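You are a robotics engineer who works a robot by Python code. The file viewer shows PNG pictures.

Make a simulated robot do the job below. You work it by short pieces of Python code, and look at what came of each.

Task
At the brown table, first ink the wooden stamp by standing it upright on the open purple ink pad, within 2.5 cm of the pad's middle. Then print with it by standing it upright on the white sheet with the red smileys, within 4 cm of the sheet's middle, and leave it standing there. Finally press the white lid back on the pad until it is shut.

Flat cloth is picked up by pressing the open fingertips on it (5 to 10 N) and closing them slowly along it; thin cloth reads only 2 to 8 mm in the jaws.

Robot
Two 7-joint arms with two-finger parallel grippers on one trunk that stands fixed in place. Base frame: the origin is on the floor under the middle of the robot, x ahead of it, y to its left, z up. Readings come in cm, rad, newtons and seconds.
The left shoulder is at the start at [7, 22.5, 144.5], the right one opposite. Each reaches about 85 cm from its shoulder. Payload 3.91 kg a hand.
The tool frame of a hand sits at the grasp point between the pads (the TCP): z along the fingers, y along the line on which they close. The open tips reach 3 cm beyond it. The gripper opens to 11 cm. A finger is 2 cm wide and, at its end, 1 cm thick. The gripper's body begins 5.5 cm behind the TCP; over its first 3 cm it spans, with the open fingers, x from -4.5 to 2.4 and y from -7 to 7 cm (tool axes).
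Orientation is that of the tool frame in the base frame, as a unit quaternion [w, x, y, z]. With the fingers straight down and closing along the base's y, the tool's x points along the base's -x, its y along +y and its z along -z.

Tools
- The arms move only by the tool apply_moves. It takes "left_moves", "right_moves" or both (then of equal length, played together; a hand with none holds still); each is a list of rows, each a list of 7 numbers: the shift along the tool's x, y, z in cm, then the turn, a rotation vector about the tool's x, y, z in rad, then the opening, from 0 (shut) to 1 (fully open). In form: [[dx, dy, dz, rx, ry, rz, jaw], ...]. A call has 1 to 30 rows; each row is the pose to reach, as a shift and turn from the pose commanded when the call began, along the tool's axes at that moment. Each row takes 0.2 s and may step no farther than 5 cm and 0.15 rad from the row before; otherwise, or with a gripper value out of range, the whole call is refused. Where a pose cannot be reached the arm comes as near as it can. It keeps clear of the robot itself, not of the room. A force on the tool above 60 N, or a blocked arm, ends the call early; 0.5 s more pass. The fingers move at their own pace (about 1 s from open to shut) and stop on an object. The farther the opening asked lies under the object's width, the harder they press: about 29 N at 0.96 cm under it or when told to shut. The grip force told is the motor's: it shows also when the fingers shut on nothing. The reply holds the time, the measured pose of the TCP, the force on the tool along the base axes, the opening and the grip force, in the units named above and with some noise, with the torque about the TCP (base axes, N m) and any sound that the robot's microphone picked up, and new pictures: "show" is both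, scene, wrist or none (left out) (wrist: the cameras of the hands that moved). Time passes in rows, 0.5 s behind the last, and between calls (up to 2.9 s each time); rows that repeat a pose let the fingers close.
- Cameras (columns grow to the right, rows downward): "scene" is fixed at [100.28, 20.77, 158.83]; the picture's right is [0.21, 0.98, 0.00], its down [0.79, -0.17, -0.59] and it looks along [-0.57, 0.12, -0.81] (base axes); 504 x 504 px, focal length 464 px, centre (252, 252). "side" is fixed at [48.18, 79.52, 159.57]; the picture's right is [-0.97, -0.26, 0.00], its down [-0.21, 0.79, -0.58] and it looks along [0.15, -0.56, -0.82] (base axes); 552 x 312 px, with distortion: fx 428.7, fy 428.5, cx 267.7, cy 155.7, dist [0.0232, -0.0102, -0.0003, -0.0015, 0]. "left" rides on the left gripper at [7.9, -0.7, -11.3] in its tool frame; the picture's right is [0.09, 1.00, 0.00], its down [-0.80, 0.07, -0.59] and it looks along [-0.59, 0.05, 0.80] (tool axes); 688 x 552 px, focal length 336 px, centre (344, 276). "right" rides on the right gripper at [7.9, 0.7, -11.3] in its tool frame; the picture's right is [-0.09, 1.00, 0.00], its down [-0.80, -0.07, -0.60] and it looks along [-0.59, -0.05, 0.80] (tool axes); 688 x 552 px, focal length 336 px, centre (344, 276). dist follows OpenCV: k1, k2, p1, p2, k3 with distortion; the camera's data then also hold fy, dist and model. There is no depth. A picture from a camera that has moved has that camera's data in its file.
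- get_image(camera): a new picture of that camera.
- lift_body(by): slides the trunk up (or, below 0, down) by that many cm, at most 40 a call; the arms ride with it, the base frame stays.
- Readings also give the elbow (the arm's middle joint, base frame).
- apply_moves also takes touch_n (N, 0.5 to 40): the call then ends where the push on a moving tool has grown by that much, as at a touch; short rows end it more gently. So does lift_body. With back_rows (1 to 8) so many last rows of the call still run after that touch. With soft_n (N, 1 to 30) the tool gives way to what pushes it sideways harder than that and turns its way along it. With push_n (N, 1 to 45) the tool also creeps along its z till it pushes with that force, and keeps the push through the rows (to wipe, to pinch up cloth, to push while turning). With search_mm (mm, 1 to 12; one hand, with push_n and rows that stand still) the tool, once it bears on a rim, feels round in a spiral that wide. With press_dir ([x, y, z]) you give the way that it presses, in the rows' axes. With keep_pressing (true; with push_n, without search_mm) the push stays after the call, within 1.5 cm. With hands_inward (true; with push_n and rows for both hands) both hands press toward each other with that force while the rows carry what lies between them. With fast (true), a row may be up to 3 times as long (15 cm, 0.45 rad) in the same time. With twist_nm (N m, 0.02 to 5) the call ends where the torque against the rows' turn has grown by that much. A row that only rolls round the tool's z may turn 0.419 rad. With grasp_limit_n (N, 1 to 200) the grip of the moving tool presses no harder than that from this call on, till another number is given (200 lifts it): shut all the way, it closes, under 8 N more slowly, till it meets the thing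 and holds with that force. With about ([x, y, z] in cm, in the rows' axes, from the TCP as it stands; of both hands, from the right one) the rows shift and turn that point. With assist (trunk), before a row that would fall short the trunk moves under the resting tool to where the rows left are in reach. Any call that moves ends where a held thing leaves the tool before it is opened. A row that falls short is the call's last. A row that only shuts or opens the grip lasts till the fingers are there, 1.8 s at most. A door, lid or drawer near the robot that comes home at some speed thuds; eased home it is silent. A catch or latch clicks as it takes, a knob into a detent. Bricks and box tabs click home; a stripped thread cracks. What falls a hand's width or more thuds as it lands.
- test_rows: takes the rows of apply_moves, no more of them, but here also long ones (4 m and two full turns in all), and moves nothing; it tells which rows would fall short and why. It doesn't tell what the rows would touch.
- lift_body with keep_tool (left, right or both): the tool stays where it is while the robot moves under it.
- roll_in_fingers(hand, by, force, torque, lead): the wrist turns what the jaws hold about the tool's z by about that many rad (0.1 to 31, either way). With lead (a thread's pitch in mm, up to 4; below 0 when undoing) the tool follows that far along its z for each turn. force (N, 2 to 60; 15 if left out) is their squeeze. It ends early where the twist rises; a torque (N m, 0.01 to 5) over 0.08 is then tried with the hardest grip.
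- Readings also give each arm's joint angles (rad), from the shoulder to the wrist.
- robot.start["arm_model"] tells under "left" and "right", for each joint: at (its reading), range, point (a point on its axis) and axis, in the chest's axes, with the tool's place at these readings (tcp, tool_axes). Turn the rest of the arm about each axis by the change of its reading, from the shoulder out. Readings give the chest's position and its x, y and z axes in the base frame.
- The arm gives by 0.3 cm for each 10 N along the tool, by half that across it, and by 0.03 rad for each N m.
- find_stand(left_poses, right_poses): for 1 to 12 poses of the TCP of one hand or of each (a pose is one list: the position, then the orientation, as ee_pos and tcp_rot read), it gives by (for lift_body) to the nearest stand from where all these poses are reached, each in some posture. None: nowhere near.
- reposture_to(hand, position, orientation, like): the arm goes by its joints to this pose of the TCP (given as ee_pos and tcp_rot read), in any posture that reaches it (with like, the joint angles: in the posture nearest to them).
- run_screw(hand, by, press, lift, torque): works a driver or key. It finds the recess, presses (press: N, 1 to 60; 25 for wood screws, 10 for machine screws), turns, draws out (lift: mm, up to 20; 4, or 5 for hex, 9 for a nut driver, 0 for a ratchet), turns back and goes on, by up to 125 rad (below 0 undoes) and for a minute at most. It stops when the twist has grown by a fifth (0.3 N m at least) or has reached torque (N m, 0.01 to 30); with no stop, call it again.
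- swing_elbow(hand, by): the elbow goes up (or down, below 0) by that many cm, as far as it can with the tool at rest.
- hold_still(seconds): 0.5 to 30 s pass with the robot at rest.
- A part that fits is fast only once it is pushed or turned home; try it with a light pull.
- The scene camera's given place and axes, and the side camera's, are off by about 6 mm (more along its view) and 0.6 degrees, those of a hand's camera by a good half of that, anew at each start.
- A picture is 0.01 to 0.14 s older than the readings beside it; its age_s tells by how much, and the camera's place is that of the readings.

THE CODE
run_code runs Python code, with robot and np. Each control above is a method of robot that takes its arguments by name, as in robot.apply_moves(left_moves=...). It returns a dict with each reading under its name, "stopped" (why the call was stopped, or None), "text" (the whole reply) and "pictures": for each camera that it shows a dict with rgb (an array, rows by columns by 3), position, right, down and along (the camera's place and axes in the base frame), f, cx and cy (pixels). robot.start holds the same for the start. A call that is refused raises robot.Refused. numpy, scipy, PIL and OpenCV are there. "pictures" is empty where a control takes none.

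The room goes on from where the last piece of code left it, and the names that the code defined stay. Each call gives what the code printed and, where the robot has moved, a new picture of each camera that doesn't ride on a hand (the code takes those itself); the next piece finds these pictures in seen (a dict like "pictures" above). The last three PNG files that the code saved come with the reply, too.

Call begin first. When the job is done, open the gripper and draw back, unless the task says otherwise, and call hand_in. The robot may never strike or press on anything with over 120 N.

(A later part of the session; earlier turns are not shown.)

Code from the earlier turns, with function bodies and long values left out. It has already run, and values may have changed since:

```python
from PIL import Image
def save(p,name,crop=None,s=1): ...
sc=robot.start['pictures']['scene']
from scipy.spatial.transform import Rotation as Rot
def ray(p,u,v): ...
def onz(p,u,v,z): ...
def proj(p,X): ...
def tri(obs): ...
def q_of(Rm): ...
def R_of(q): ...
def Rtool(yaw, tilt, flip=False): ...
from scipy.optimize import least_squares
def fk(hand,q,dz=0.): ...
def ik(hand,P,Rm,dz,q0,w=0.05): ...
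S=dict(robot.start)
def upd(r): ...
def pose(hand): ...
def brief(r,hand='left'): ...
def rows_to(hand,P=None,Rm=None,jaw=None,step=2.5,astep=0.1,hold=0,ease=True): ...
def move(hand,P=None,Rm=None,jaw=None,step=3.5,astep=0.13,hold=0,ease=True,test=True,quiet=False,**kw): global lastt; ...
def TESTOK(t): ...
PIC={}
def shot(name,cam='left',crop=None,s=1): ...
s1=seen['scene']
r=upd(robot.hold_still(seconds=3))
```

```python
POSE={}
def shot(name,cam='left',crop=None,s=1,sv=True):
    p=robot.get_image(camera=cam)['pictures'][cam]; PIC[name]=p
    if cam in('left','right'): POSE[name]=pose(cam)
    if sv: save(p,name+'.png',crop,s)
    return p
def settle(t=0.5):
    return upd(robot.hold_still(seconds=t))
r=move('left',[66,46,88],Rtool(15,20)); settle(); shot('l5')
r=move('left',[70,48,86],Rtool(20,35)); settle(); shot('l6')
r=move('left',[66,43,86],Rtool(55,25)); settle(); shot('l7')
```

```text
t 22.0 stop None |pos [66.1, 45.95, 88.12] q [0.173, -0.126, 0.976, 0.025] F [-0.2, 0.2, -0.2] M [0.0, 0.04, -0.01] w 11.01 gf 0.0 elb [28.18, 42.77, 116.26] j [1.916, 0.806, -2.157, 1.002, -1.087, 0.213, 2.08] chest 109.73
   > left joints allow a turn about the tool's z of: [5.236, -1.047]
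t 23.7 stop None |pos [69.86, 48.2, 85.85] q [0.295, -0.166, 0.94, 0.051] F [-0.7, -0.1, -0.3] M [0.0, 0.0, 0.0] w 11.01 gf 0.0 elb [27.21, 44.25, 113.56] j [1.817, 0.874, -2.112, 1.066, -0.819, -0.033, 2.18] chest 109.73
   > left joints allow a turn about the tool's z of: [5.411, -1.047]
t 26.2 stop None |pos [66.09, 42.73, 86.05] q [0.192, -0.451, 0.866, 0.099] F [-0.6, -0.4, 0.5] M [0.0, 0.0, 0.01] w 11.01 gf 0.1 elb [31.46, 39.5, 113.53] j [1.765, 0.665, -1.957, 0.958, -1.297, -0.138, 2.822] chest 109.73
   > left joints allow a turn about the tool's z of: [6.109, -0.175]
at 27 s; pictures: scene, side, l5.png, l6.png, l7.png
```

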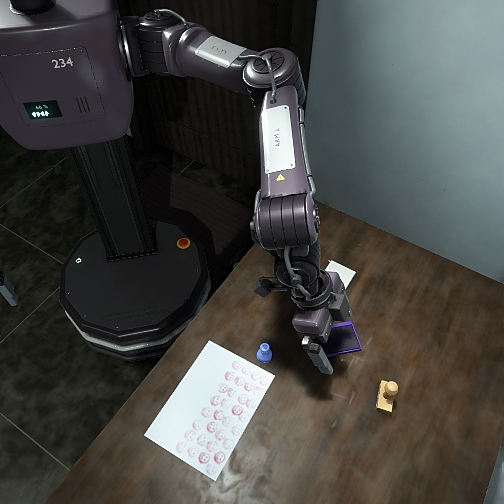

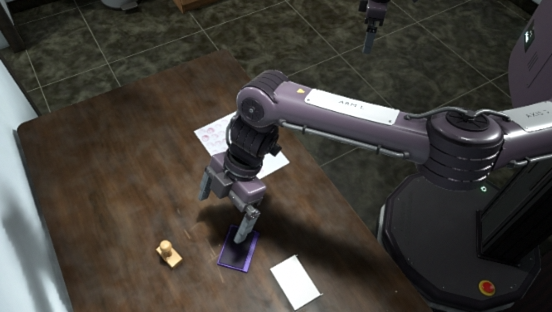

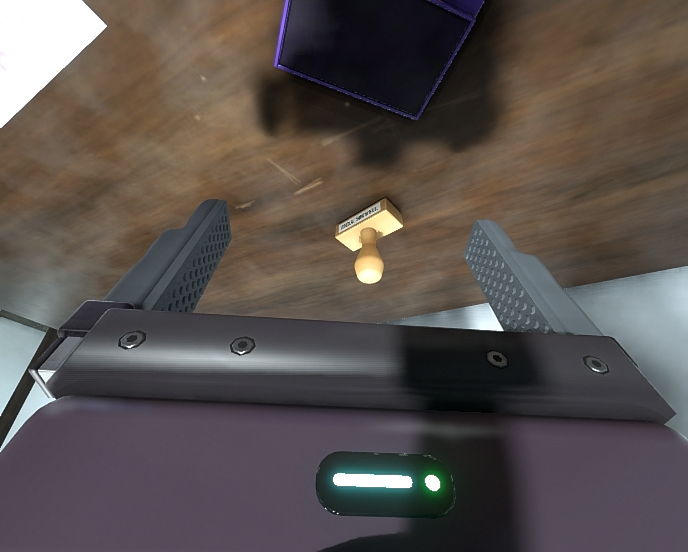

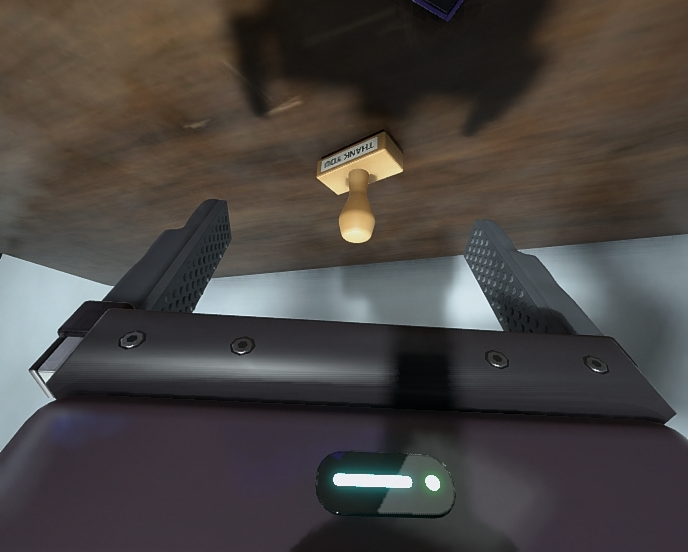

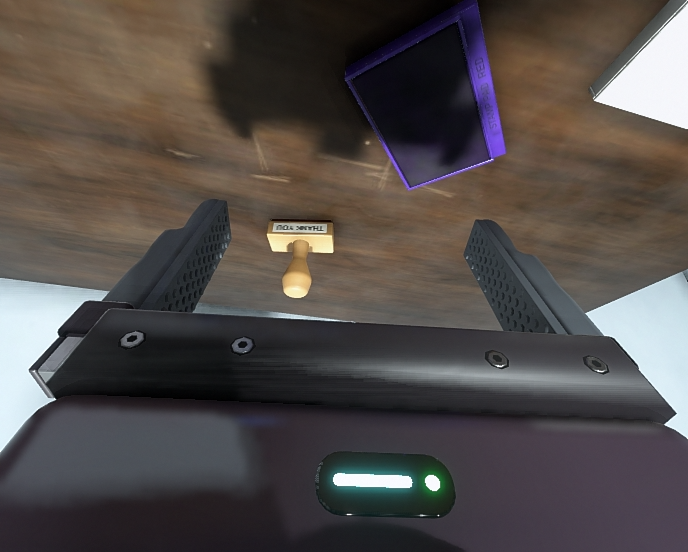

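```python
r=move('left',[62,46,85],Rtool(0,8)); settle(); shot('l8')
r=move('left',[61,45,85],Rtool(-50,0)); settle(); shot('l9')
r=move('left',[56,47,85],Rtool(-100,0)); settle(); shot('l10')
```

```text
t 29.4 stop None |pos [61.92, 46.14, 85.07] q [0.075, -0.002, 0.997, 0.002] F [0.6, -0.4, 0.1] M [0.0, 0.02, -0.01] w 11.01 gf 0.1 elb [28.91, 42.49, 114.49] j [1.808, 0.791, -2.061, 0.883, -1.269, 0.312, 1.7] chest 109.91
   > left joints allow a turn about the tool's z of: [4.887, -1.396]
t 32.5 stop None |pos [61.14, 44.99, 85.08] q [0.0, 0.422, 0.907, -0.001] F [-0.9, -0.2, 0.1] M [0.02, 0.02, 0.0] w 11.01 gf 0.1 elb [31.88, 38.21, 114.92] j [1.827, 0.602, -2.314, 0.712, -1.323, 0.586, 0.805] chest 109.91
   > left joints allow a turn about the tool's z of: [3.84, -2.269]
t 35.4 stop None |pos [56.01, 47.03, 84.88] q [-0.001, 0.766, 0.643, -0.003] F [-0.8, 0.3, 0.1] M [0.02, -0.02, 0.0] w 11.01 gf 0.1 elb [27.07, 43.65, 117.34] j [1.991, 0.826, -2.381, 1.073, -1.265, 0.48, 0.033] chest 110.07
   > left joints allow a turn about the tool's z of: [2.967, -2.967]
at 36 s; pictures: scene, side, l8.png, l9.png, l10.png
```

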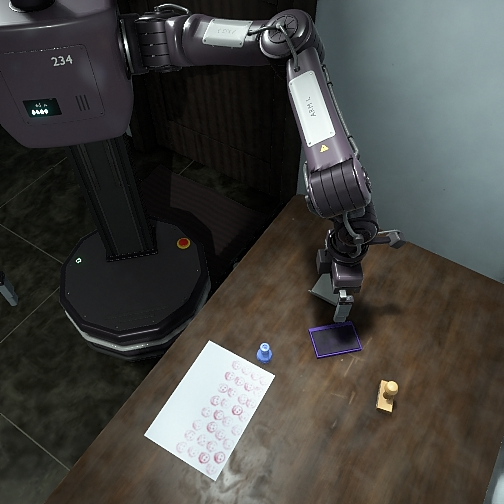

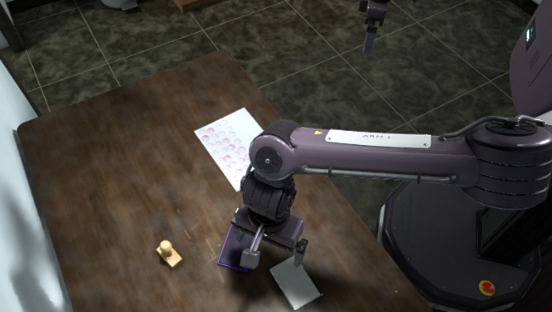

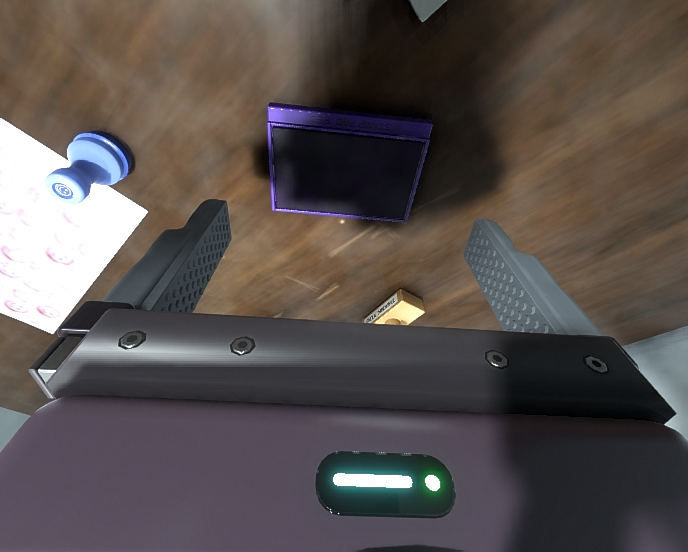

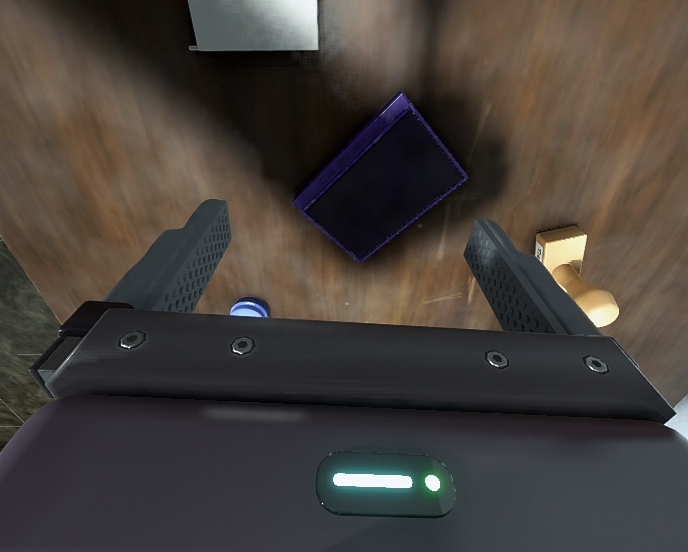

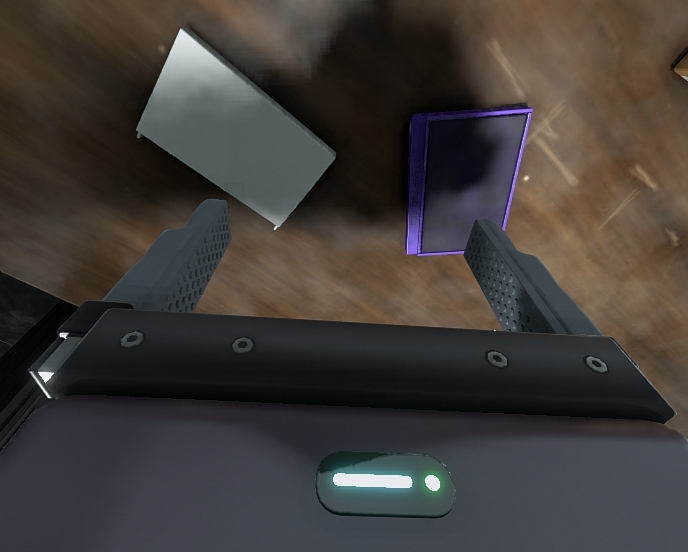

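```python
def zoom(name,crop,s,gam=1.0,out=None):
    a=np.asarray(PIC[name]['rgb']).astype(float)/255
    a=(a**gam*255).astype(np.uint8)
    im=Image.fromarray(a).crop(crop); im=im.resize((im.width*s,im.height*s),Image.BICUBIC)
    from PIL import ImageDraw
    d=ImageDraw.Draw(im)
    st=10 if s>=6 else 20
    for x in range(-(-crop[0]//st)*st,crop[2],st):
        X=(x-crop[0]+.5)*s; d.line([(X,0),(X,8)],fill=(255,255,0)); d.text((X+2,8),str(x),fill=(255,255,0))
    for y in range(-(-crop[1]//st)*st,crop[3],st):
        Y=(y-crop[1]+.5)*s; d.line([(0,Y),(8,Y)],fill=(255,255,0)); d.text((10,Y-5),str(y),fill=(255,255,0))
    im.save(out or 'z_'+name+'.png'); return im
zoom('l7',(330,0,688,200),4,0.6); zoom('l8',(250,80,450,240),6,0.55); zoom('l10',(120,10,550,270),3,0.6)
```

```text
at 36 s; pictures: z_l7.png, z_l8.png, z_l10.png
```

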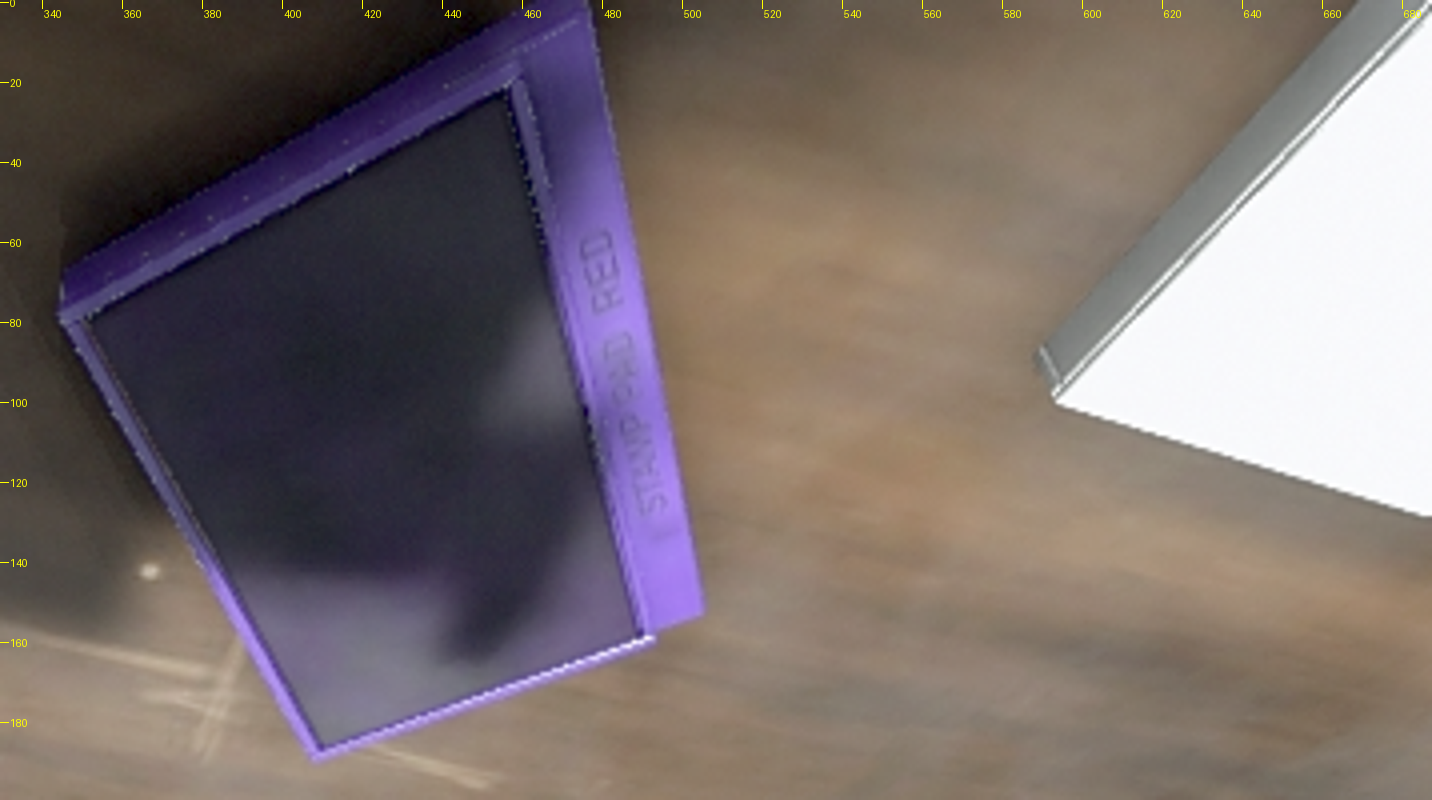

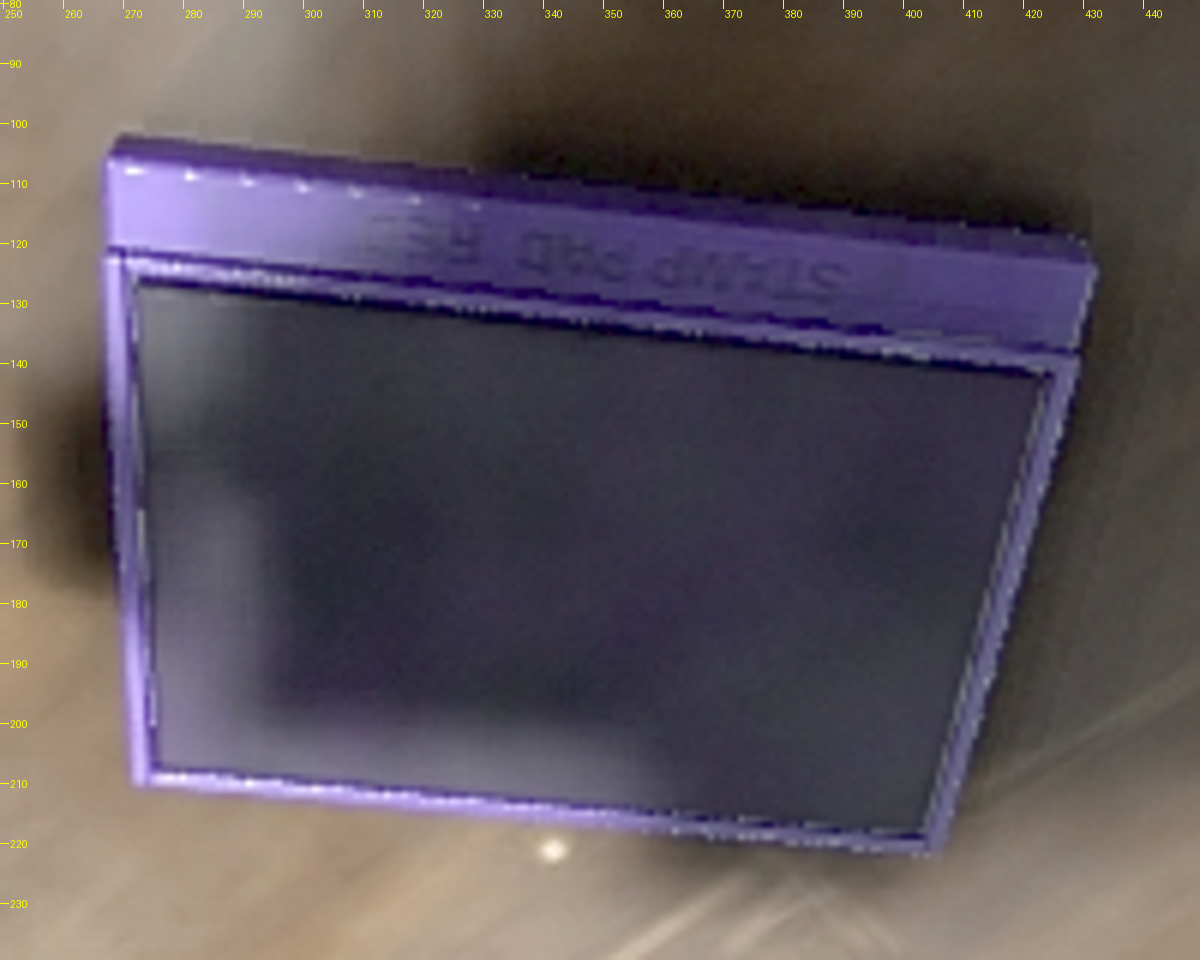

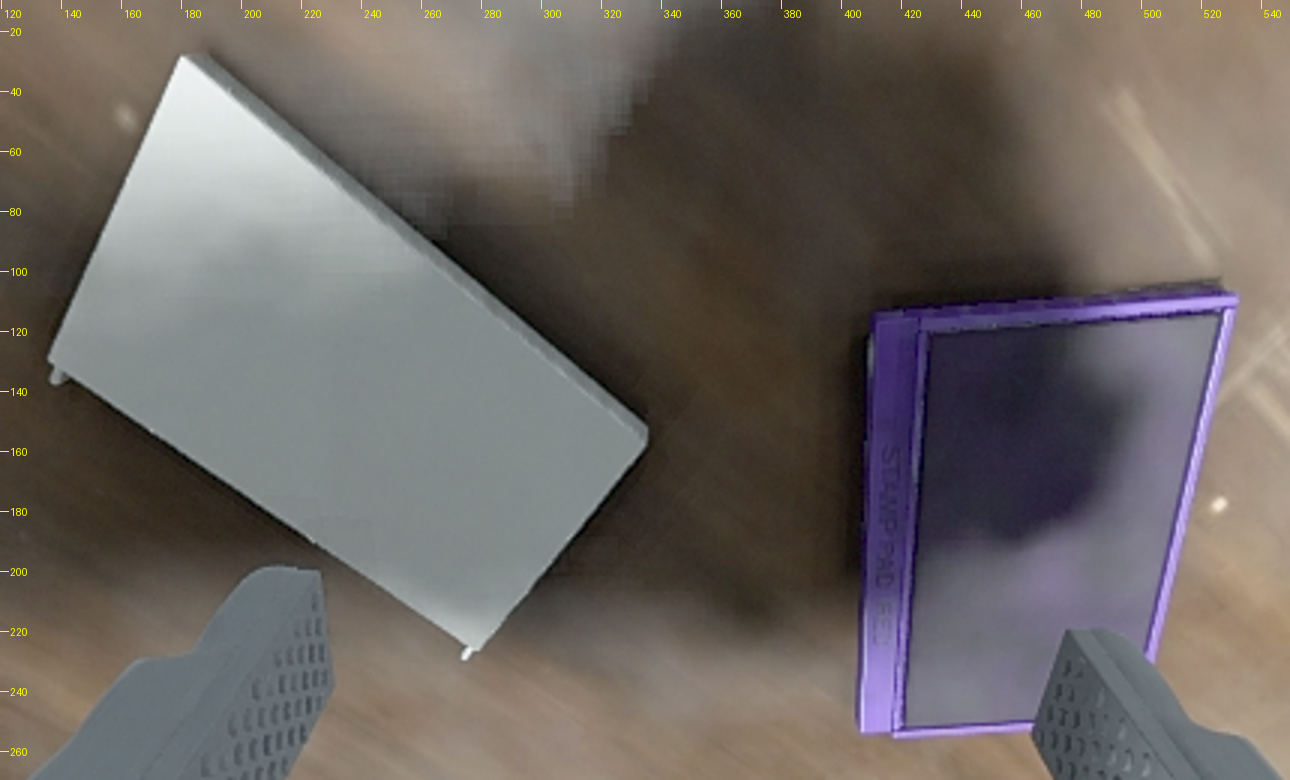

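```python
zoom('l2',(230,5,500,270),4,0.6); zoom('l9',(170,0,490,280),4,0.5); zoom('l4',(270,0,510,290),4,0.6)
```

```text
at 36 s; pictures: z_l2.png, z_l9.png, z_l4.png
```

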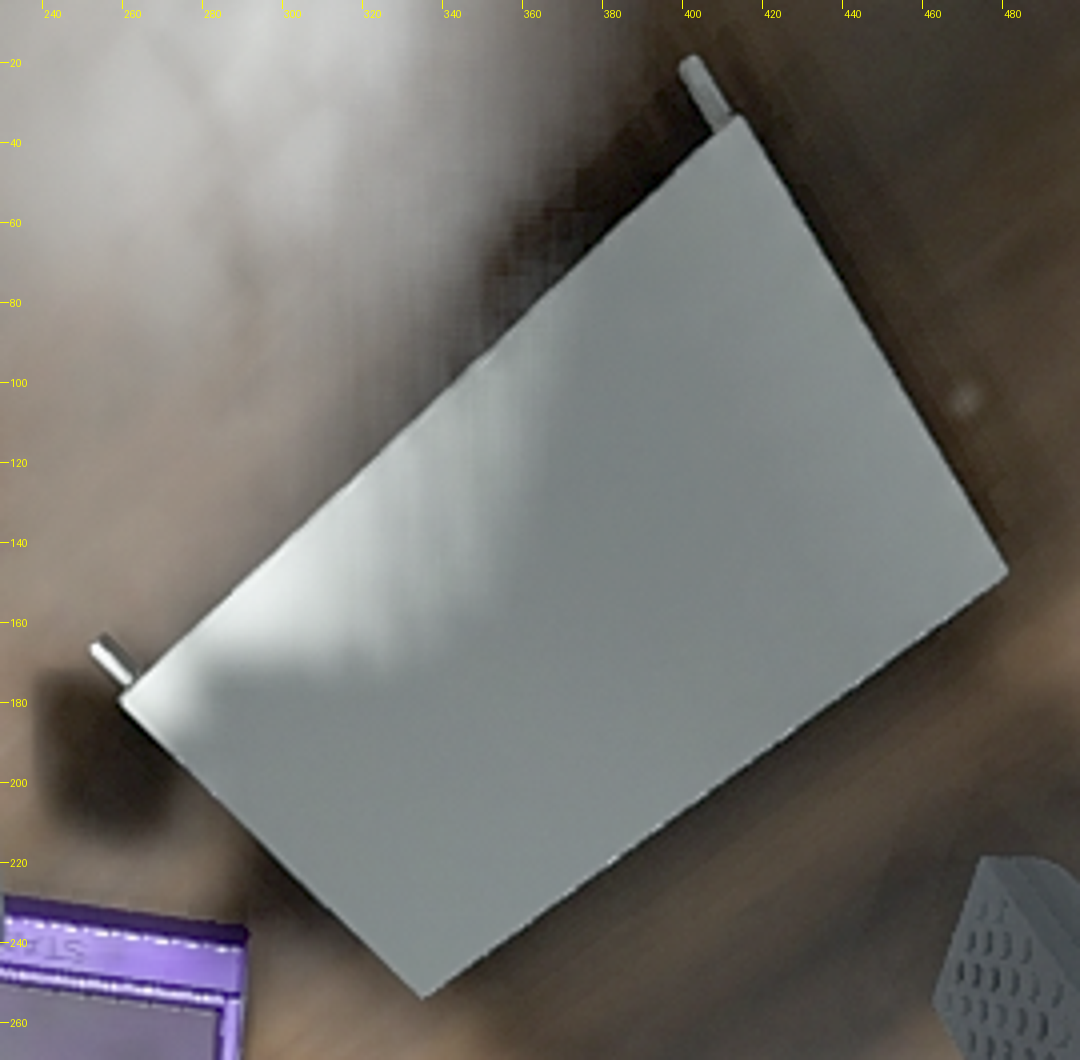

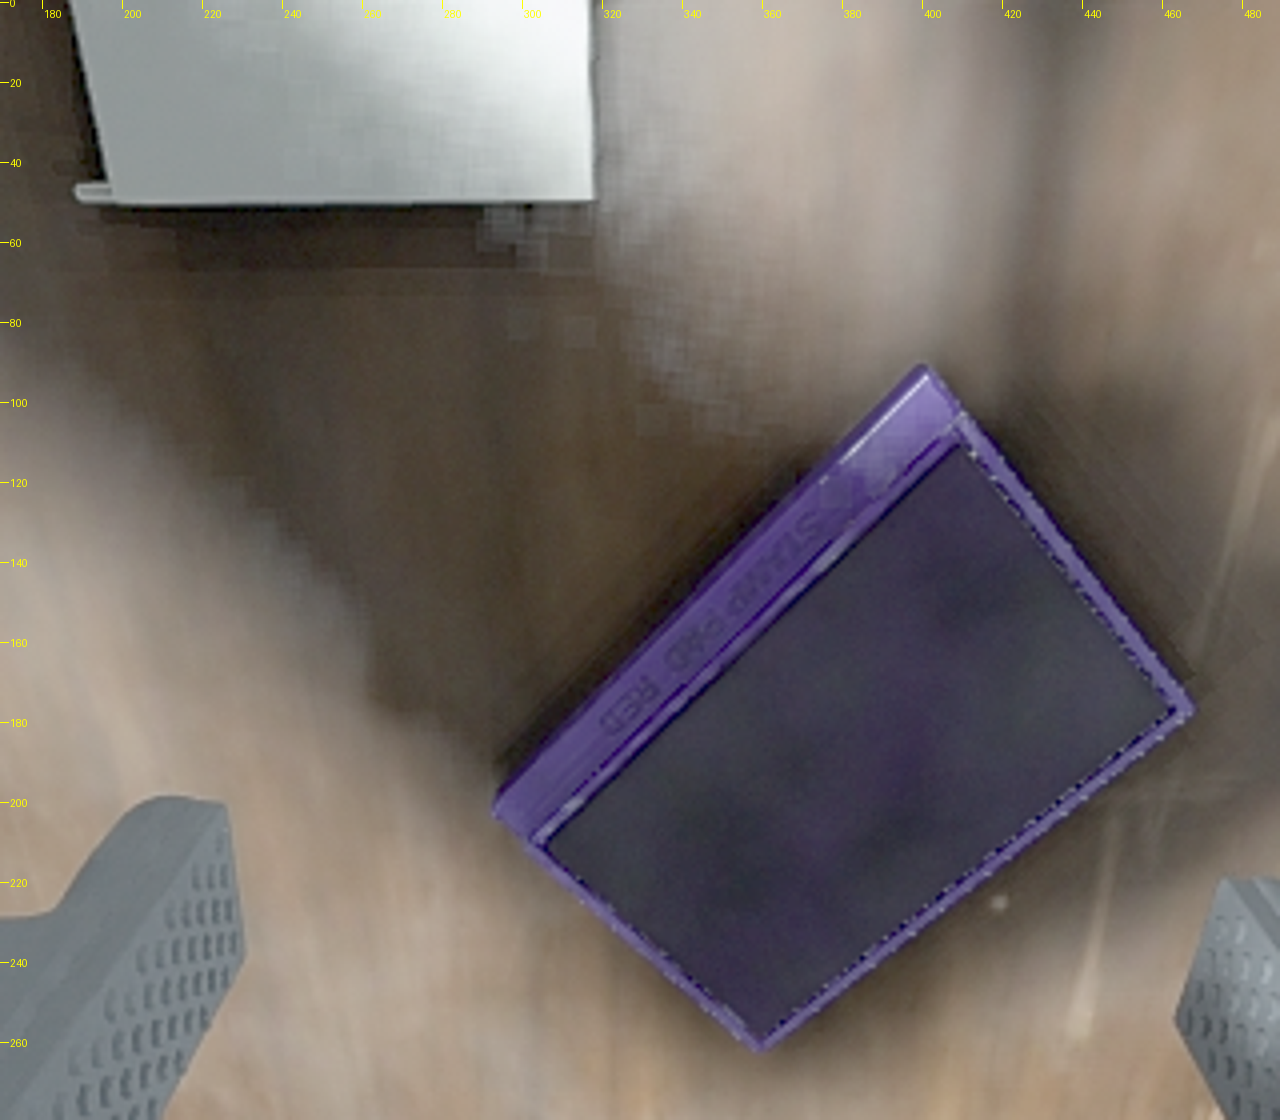

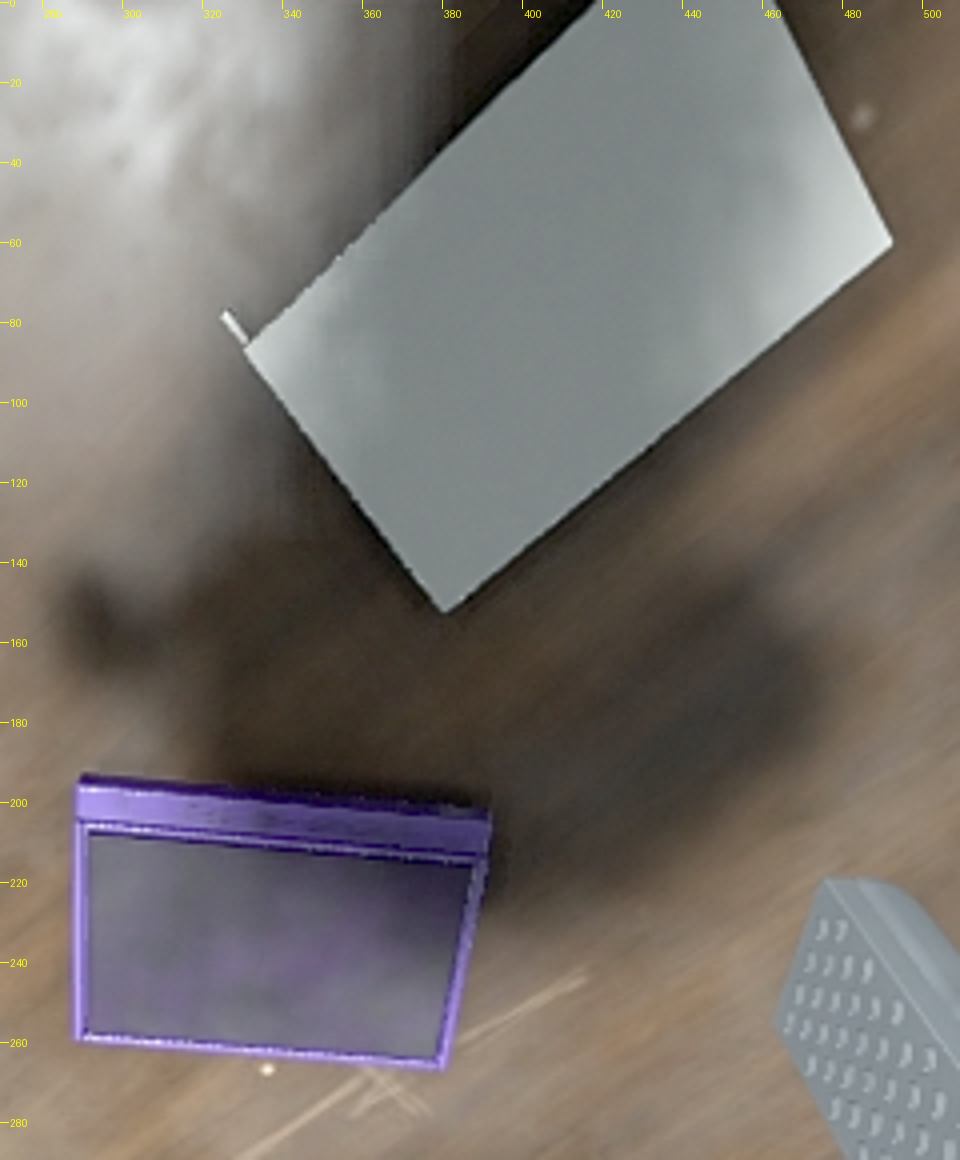

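```python
zoom('l5',(260,0,500,300),4,0.6); zoom('l6',(300,115,420,255),7,1.0); zoom('l7',(250,205,350,310),8,1.0,out='z_l7b.png')
```

```text
at 36 s; pictures: z_l5.png, z_l6.png, z_l7b.png
```

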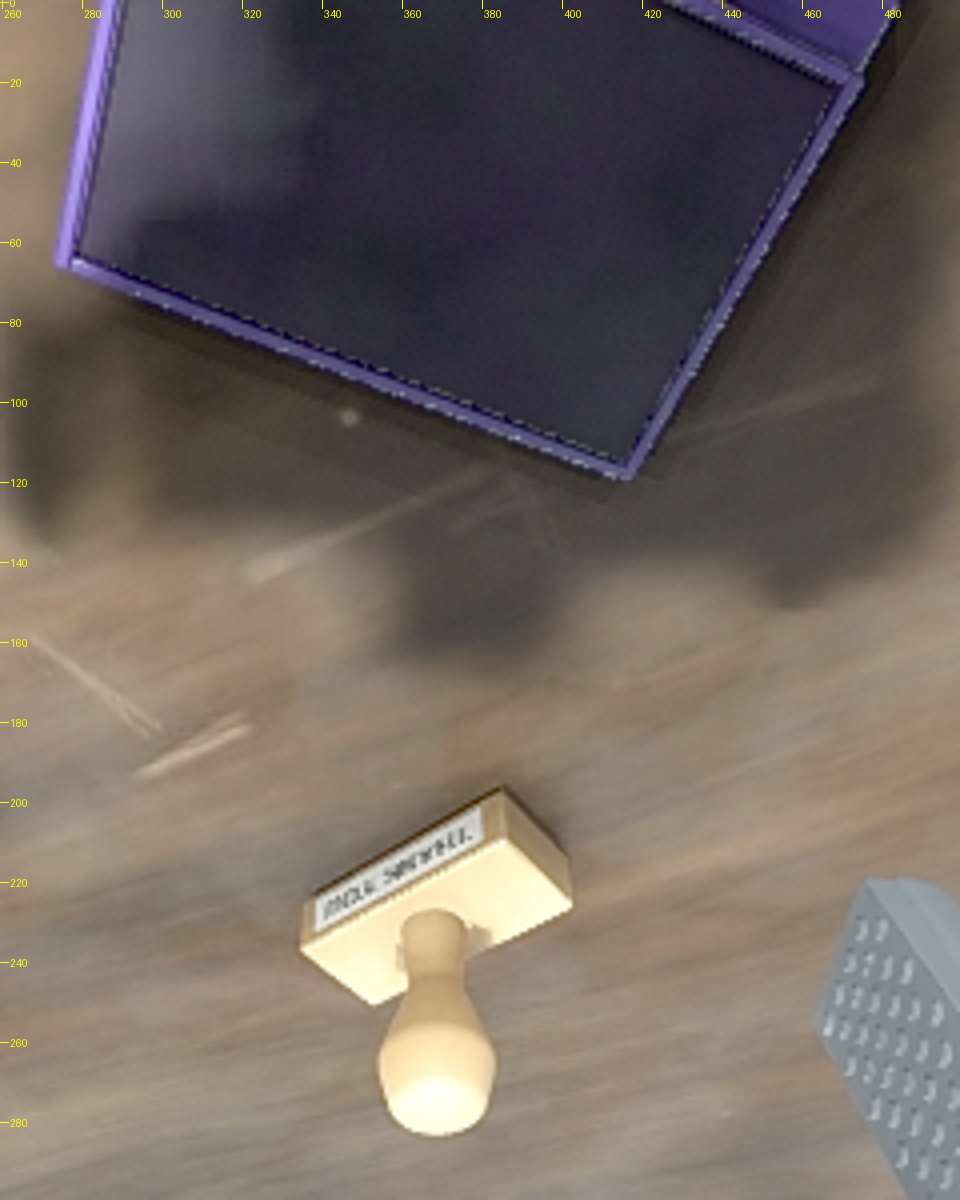

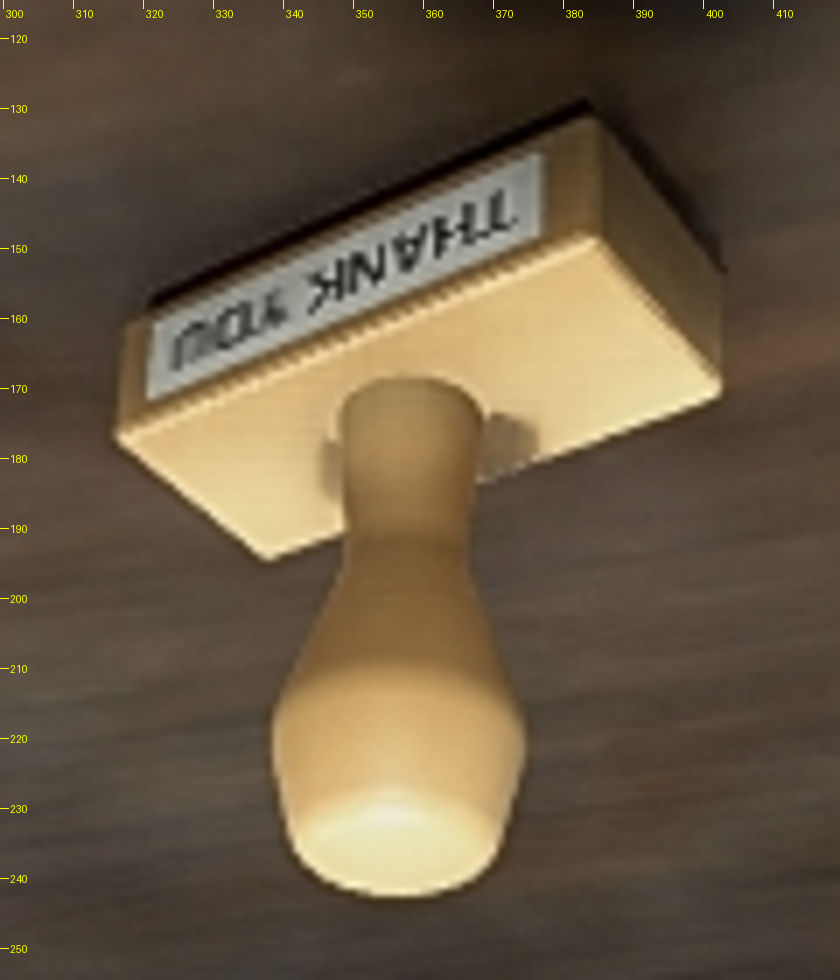

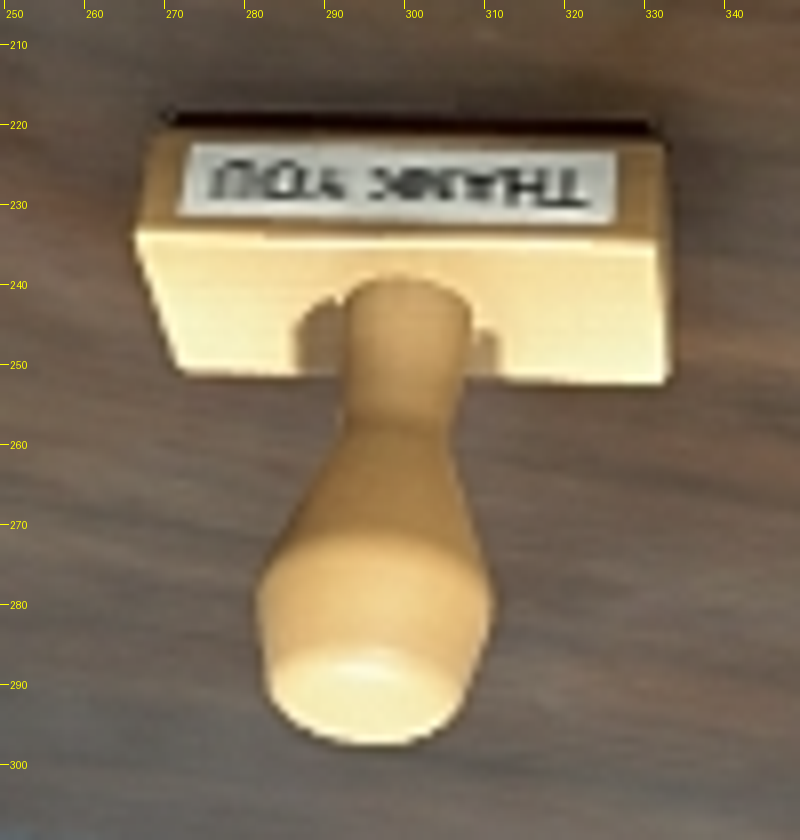

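```python
OBS=[]
def add(name,x0,y0,s,d):
    for k,(X,Y) in d.items(): OBS.append((name,k,x0+X/s,y0+Y/s))
add('l8',250,80,6,dict(pA=(104,254),pB=(1083,353),pC=(938,857),pD=(133,785),sp=(553,850),pE=(106,160),pF=(1099,264)))
add('l7',330,0,4,dict(pD=(57,318),pC=(316,763),pB=(657,640),pA=(520,62),sp=(150,571),pF=(706,612),lD=(1054,402)))
add('l10',120,10,3,dict(pC=(1240,296),pA=(892,738),sp=(1219,504),lC=(181,57),lD=(648,441),lA=(479,651),lB=(47,359),sq=(125,117),pE=(860,733)))
add('l2',230,5,4,dict(lA=(118,702),lB=(740,113),lC=(1010,572),lD=(423,999),sq=(963,400)))
add('l9',170,0,4,dict(lA=(112,203),lD=(596,200),pC=(1197,711),pD=(759,1053),pB=(963,411),sp=(999,902),pF=(930,372),pE=(492,812)))
add('l4',270,0,4,dict(lA=(243,350),lC=(894,242),lD=(444,614),sq=(863,117),pD=(74,1040),pC=(446,1070),pA=(76,821),pB=(488,855),sp=(267,1069)))
add('l5',260,0,4,dict(pD=(54,267),pC=(629,481),pB=(866,78),sp=(349,417),s1=(299,948),s2=(503,838),s3=(574,906),s4=(374,1006),top=(437,1103)))
add('l6',300,115,7,dict(s1=(112,436),s2=(595,234),s3=(724,394),s4=(267,561),top=(396,846)))
add('l7',250,205,8,dict(s1=(134,234),s2=(660,243),s3=(669,385),s4=(181,375),top=(366,700)))
CAMN=dict(pos=np.array([7.9,-0.7,-11.3]))
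def camcorr(p,c):
    B=np.stack([p['right'],p['down'],p['along']],1)
    U,_,Vt=np.linalg.svd(B);B=U@Vt
    B2=B@Rot.from_rotvec(c[3:6]).as_matrix()
    q=dict(p); q['position']=np.array(p['position'])+B@c[:3]; q['right'],q['down'],q['along']=B2.T
    return q
def BA(OBS):
    keys=sorted({o[1] for o in OBS}); views=sorted({o[0] for o in OBS})
    X0=[tri([(PIC[n],u,v) for n,k2,u,v in OBS if k2==k])[0] for k in keys]
    def f(x):
        c=x[:6]; X=x[6:6+3*len(keys)].reshape(-1,3); dv=x[6+3*len(keys):].reshape(-1,6)
        cams={n:camcorr(PIC[n],c+dv[i]) for i,n in enumerate(views)}
        res=[(proj(cams[n],X[keys.index(k)])-[u,v])/0.5 for n,k,u,v in OBS]
        return np.r_[np.ravel(res),c[:3]/0.3,c[3:]/0.006,(dv/np.array([.04]*3+[.0015]*3)).ravel()]
    s=least_squares(f,np.r_[np.zeros(6),np.ravel(X0),np.zeros(6*len(views))])
    cov=np.linalg.inv(s.jac.T@s.jac)
    print('rms px',np.sqrt(np.mean(s.fun[:2*len(OBS)]**2))*.5,'cam',s.x[:6],'sd',np.sqrt(np.diag(cov))[:6])
    print(s.x[6+3*len(keys):].reshape(-1,6))
    return s.x[:6],dict(zip(keys,s.x[6:6+3*len(keys)].reshape(-1,3))),dict(zip(keys,np.sqrt(np.diag(cov))[6:6+3*len(keys)].reshape(-1,3)))
CC,PT,SD=BA(OBS)
for k in PT: print(k,PT[k],SD[k])
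for a,b in ['pA pB'.split(),'pD pC'.split(),'pA pD'.split(),'pB pC'.split(),'lA lB'.split(),'lD lC'.split(),'lA lD'.split(),'lB lC'.split(),'s1 s2'.split(),'s2 s3'.split()]:
    d=PT[b]-PT[a]; print(a,b,round(np.linalg.norm(d),2),round(np.degrees(np.arctan2(d[1],d[0])),1))
```

```text
rms px 0.24002096310706927 cam [-0.357  0.061  0.535  0.002 -0.001  0.006] sd [0.068 0.12  0.087 0.003 0.003 0.003]
[[ 0.003 -0.02  -0.045  0.001  0.    -0.   ]
 [-0.019  0.018  0.034 -0.001 -0.001 -0.   ]
 [ 0.002 -0.013 -0.022  0.001  0.    -0.   ]
 [-0.028  0.029 -0.019 -0.001 -0.001 -0.   ]
 [ 0.023  0.04   0.012 -0.001  0.001  0.   ]
 [ 0.021 -0.026 -0.01   0.001  0.     0.001]
 [ 0.016 -0.027  0.009  0.001  0.001 -0.001]
 [-0.026  0.001  0.05  -0.001 -0.001  0.   ]]
lA [51.128 44.281 76.048] [0.047 0.044 0.175]
lB [44.428 50.971 76.021] [0.071 0.057 0.19 ]
lC [48.612 55.121 76.111] [0.056 0.062 0.187]
lD [55.339 48.497 76.005] [0.036 0.041 0.168]
pA [60.311 41.244 76.077] [0.04  0.042 0.162]
pB [60.435 50.236 75.937] [0.033 0.046 0.172]
pC [66.067 50.128 76.075] [0.044 0.048 0.166]
pD [65.961 41.163 76.075] [0.052 0.043 0.16 ]
pE [59.611 41.263 75.814] [0.049 0.057 0.192]
pF [59.721 50.21  75.755] [0.034 0.047 0.173]
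s1 [77.565 48.478 76.9  ] [0.133 0.082 0.175]
s2 [73.024 51.216 76.83 ] [0.106 0.088 0.175]
s3 [74.25  53.349 76.925] [0.122 0.108 0.181]
s4 [78.886 50.694 76.913] [0.152 0.098 0.181]
sp [67.101 45.855 75.074] [0.05  0.044 0.166]
sq [46.954 54.409 75.032] [0.062 0.062 0.191]
top [75.883 50.901 81.429] [0.12  0.089 0.153]
pA pB 8.99 89.2
pD pC 8.97 89.3
pA pD 5.65 -0.8
pB pC 5.63 -1.1
lA lB 9.47 135.0
lD lC 9.44 135.4
lA lD 5.96 45.0
lB lC 5.89 44.8
s1 s2 5.3 148.9
s2 s3 2.46 60.1
at 36 s; pictures: none, as the robot has not moved
```

```python
def cam(n): return camcorr(PIC[n],CC)
print('blue base',onz(cam('l8'),101,158,75.5),'blue top',tri([(cam('l8'),64,189),(sc,264.5,347)]))
print('sheet', [onz(cam('l4'),41,151,75.05),onz(cam('l8'),148,211,75.05),onz(cam('l5'),107,26,75.05),onz(cam('l1'),92,229,75.05),onz(cam('l1'),16,339,75.05)])
qn=np.array(S['left_joint angles'])
for dz in (-35,-40,-45):
  print('dz',dz)
  for name,P,Rm in [('s35',[75.9,50.9,80.2],Rtool(30,35)),('s40',[75.9,50.9,80.2],Rtool(35,40)),('s45',[75.9,50.9,80.2],Rtool(35,45)),('pad',[63.2,45.7,81],Rtool(-10,40)),('sheet',[71,20,80.2],Rtool(0,40)),('lidpad',[63.2,45.7,78.3],Rtool(-1,0)),('lid',[49.9,49.7,78.2],Rtool(45,0))]:
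    q,e=ik('left',np.array(P),Rm,dz,np.array([1.8,.8,-2.1,1.0,-1.0,0.1,2.0]))
    print(name,q,round(e,2),fk('left',q,dz)[2][3])
r=move('left',[52,36,83],Rtool(0,0),jaw=0.0,hold=3)
r=move('left',[52,36,79.2],Rtool(0,0),step=1,touch_n=2)
if r and not r['stopped']:
    r=move('left',[52,36,75.7],Rtool(0,0),step=0.15,ease=False,touch_n=2)
r=move('left',[52,36,86],Rtool(0,0))
```

```text
blue base [63.56  31.002 75.5  ] blue top (array([64.535, 30.295, 77.951]), [0.42, 0.42])
sheet [array([57.73 , 21.267, 75.05 ]), array([67.519, 32.319, 75.05 ]), array([67.41 , 32.461, 75.05 ]), array([57.78 , 21.278, 75.05 ]), array([73.989,  6.733, 75.05 ])]
dz -35
s35 [ 1.442  0.354 -2.516  0.138 -0.583  0.493  2.545] 0.23 [ 35.057  31.764 104.366]
s40 [ 1.47   0.404 -2.22   0.252 -0.691  0.166  2.395] 0.0 [ 34.895  32.803 105.609]
s45 [ 1.49   0.553 -2.016  0.507 -0.652 -0.125  2.297] 0.0 [ 33.272  36.683 106.666]
pad [ 1.751  1.198 -2.116  1.383 -0.511  0.093  1.671] 0.0 [ 19.436  49.772 110.853]
sheet [ 1.641  0.569 -1.996  1.294 -0.693 -0.308  2.272] 0.0 [ 33.181  37.091 110.675]
lidpad [ 1.559  0.393 -2.516  0.306 -1.15   0.881  1.676] 0.2 [ 35.091  32.857 107.699]
lid [ 1.775  1.097 -2.08   1.225 -1.295  0.199  2.487] 0.0 [ 22.065  48.347 111.774]
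dz -40
s35 [ 1.591  0.4   -2.476  0.271 -0.692  0.452  2.462] 0.0 [ 35.079  33.012 103.65 ]
s40 [ 1.587  0.49  -2.07   0.39  -0.807  0.04   2.27 ] 0.0 [ 34.246  35.036 104.131]
s45 [ 1.608  0.605 -2.028  0.61  -0.736 -0.142  2.298] 0.0 [ 32.657  38.034 104.736]
pad [ 1.858  1.231 -2.077  1.42  -0.653  0.098  1.658] 0.0 [ 18.384  50.151 107.007]
sheet [ 1.734  0.591 -1.969  1.338 -0.792 -0.275  2.299] 0.0 [ 32.648  37.636 108.11 ]
lidpad [ 1.662  0.402 -2.516  0.338 -1.271  0.877  1.592] 0.27 [ 35.037  33.11  105.597]
lid [ 1.892  1.108 -2.074  1.241 -1.416  0.205  2.469] 0.0 [ 21.428  48.513 108.439]
dz -45
s35 [ 1.691  0.408 -2.464  0.297 -0.784  0.466  2.396] 0.0 [ 34.957  33.201 101.459]
s40 [ 1.689  0.506 -2.082  0.428 -0.887  0.048  2.253] 0.0 [ 33.945  35.472 101.867]
s45 [ 1.712  0.621 -2.037  0.648 -0.82  -0.132  2.287] 0.0 [ 32.244  38.456 102.332]
pad [ 1.954  1.241 -2.032  1.428 -0.792  0.111  1.651] 0.0 [ 17.856  50.247 103.083]
sheet [ 1.824  0.599 -1.942  1.356 -0.886 -0.228  2.319] 0.0 [ 32.112  37.816 105.418]
lidpad [ 1.761  0.407 -2.516  0.361 -1.379  0.867  1.518] 0.59 [ 34.74   33.257 103.359]
lid [ 2.171  1.044 -2.36   1.271 -1.416  0.352  2.494] 0.0 [ 21.186  47.656 107.674]
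t 40.8 stop None |pos [51.79, 36.02, 83.1] q [-0.002, 0.003, 1.0, 0.002] F [0.5, -0.2, 0.0] M [0.07, -0.02, 0.02] w 0.0 gf 22.6 elb [25.23, 45.8, 115.37] j [1.918, 0.949, -2.089, 1.517, -1.351, 0.206, 2.101] chest 109.74
   > left joints allow a turn about the tool's z of: [5.236, -0.873]
t 43.0 stop None |pos [52.06, 36.04, 79.1] q [0.002, -0.002, 1.0, 0.001] F [-0.2, -0.4, -0.6] M [-0.03, -0.04, -0.03] w 0.0 gf 22.7 elb [25.47, 45.52, 113.56] j [1.829, 0.942, -2.091, 1.494, -1.267, 0.168, 2.112] chest 109.74
   > left joints allow a turn about the tool's z of: [5.236, -0.873]
t 45.5 stop stopped in row 10 (left hand): the force on the tool changed by as much as was asked; the commanded pose now lies on the row's line, as far along as the tool got |pos [52.09, 35.7, 77.99] q [0.002, -0.002, 1.0, 0.001] F [0.6, 0.4, -0.2] M [-0.01, -0.03, -0.01] w 0.0 gf 21.9 elb [25.97, 45.78, 113.3] j [1.801, 0.935, -2.091, 1.484, -1.244, 0.157, 2.112] chest 109.73
   > left joints allow a turn about the tool's z of: [5.236, -0.873]
   > stopped in row 10 (left hand): the force on the tool changed by as much as was asked; the commanded pose now lies on the row's line, as far along as the tool got
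t 46.7 stop None |pos [51.83, 36.33, 86.07] q [0.002, 0.003, 1.0, -0.004] F [-0.5, 0.0, 0.4] M [-0.01, -0.01, 0.0] w 0.0 gf 22.9 elb [24.39, 46.05, 116.34] j [1.993, 0.96, -2.1, 1.518, -1.398, 0.25, 2.08] chest 109.96
   > left joints allow a turn about the tool's z of: [5.061, -0.873]
at 47 s; pictures: scene, side
```

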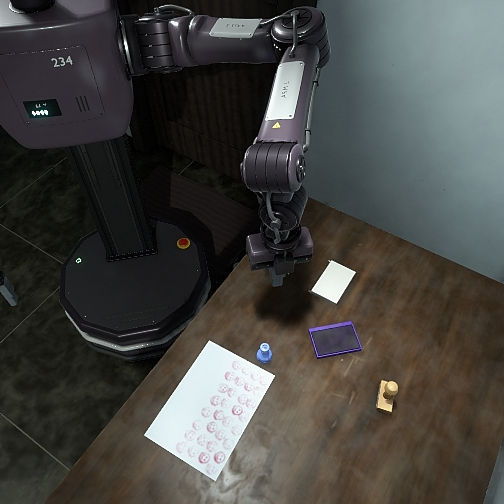

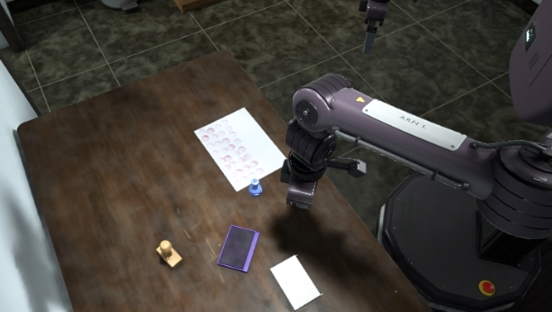

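```python
ax=np.array([75.92,50.92])
for z in np.arange(77,82,0.5): print(z,proj(cam('l6'),[*ax,z]),proj(cam('l7'),[*ax,z]))
c6=cam('l6'); print('knob dia',36.3/336.5*((np.array([*ax,80.3])-c6['position'])@c6['along']))
r=upd(robot.lift_body(by=-5,keep_tool='left')); brief(r)
Rg=Rtool(35,45)
G=np.array([*ax,80.3])
r=move('left',[62,43,88],Rtool(25,30),jaw=0.55)
r=move('left',G-6*Rg[:,2],Rg,hold=2); settle(); p=shot('l11')
print('knob expected at',proj(cam('l11'),G),proj(cam('l11'),[*ax,81.43]))
```

```text
77.0 [359.393 176.858] [301.683 243.973]
77.5 [359.164 183.281] [301.103 248.972]
78.0 [358.931 189.798] [300.512 254.057]
78.5 [358.694 196.41 ] [299.911 259.232]
79.0 [358.454 203.122] [299.3   264.497]
79.5 [358.211 209.933] [298.678 269.857]
80.0 [357.963 216.847] [298.044 275.312]
80.5 [357.712 223.866] [297.399 280.867]
81.0 [357.458 230.993] [296.742 286.523]
81.5 [357.199 238.229] [296.073 292.283]
knob dia 2.3040362363889666
t 48.1 stop None |pos [51.86, 36.28, 86.1] q [0.001, 0.004, 1.0, -0.004] F [-0.3, 0.2, 0.1] M [-0.02, 0.0, -0.03] w 0.0 gf 22.2 elb [23.9, 45.64, 114.51] j [2.154, 0.92, -2.176, 1.511, -1.461, 0.351, 2.07] chest 104.64
t 50.2 stop None |pos [62.21, 43.13, 88.13] q [0.252, -0.209, 0.943, 0.058] F [-0.2, 0.1, 0.1] M [0.0, 0.0, -0.02] w 6.02 gf 0.0 elb [23.09, 46.72, 113.11] j [2.115, 0.991, -2.154, 1.463, -1.147, -0.103, 2.44] chest 104.8
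   > left joints allow a turn about the tool's z of: [5.585, -0.524]
t 51.8 stop None |pos [72.11, 48.39, 84.45] q [0.363, -0.279, 0.881, 0.115] F [0.1, 0.6, -0.5] M [0.0, 0.05, 0.02] w 6.02 gf 0.0 elb [28.86, 42.44, 109.63] j [1.843, 0.789, -2.122, 1.059, -0.853, -0.276, 2.454] chest 104.66
   > left joints allow a turn about the tool's z of: [5.585, -5.411]
knob expected at [350.31  205.655] [349.199 225.569]
at 52 s; pictures: scene, side, l11.png
```

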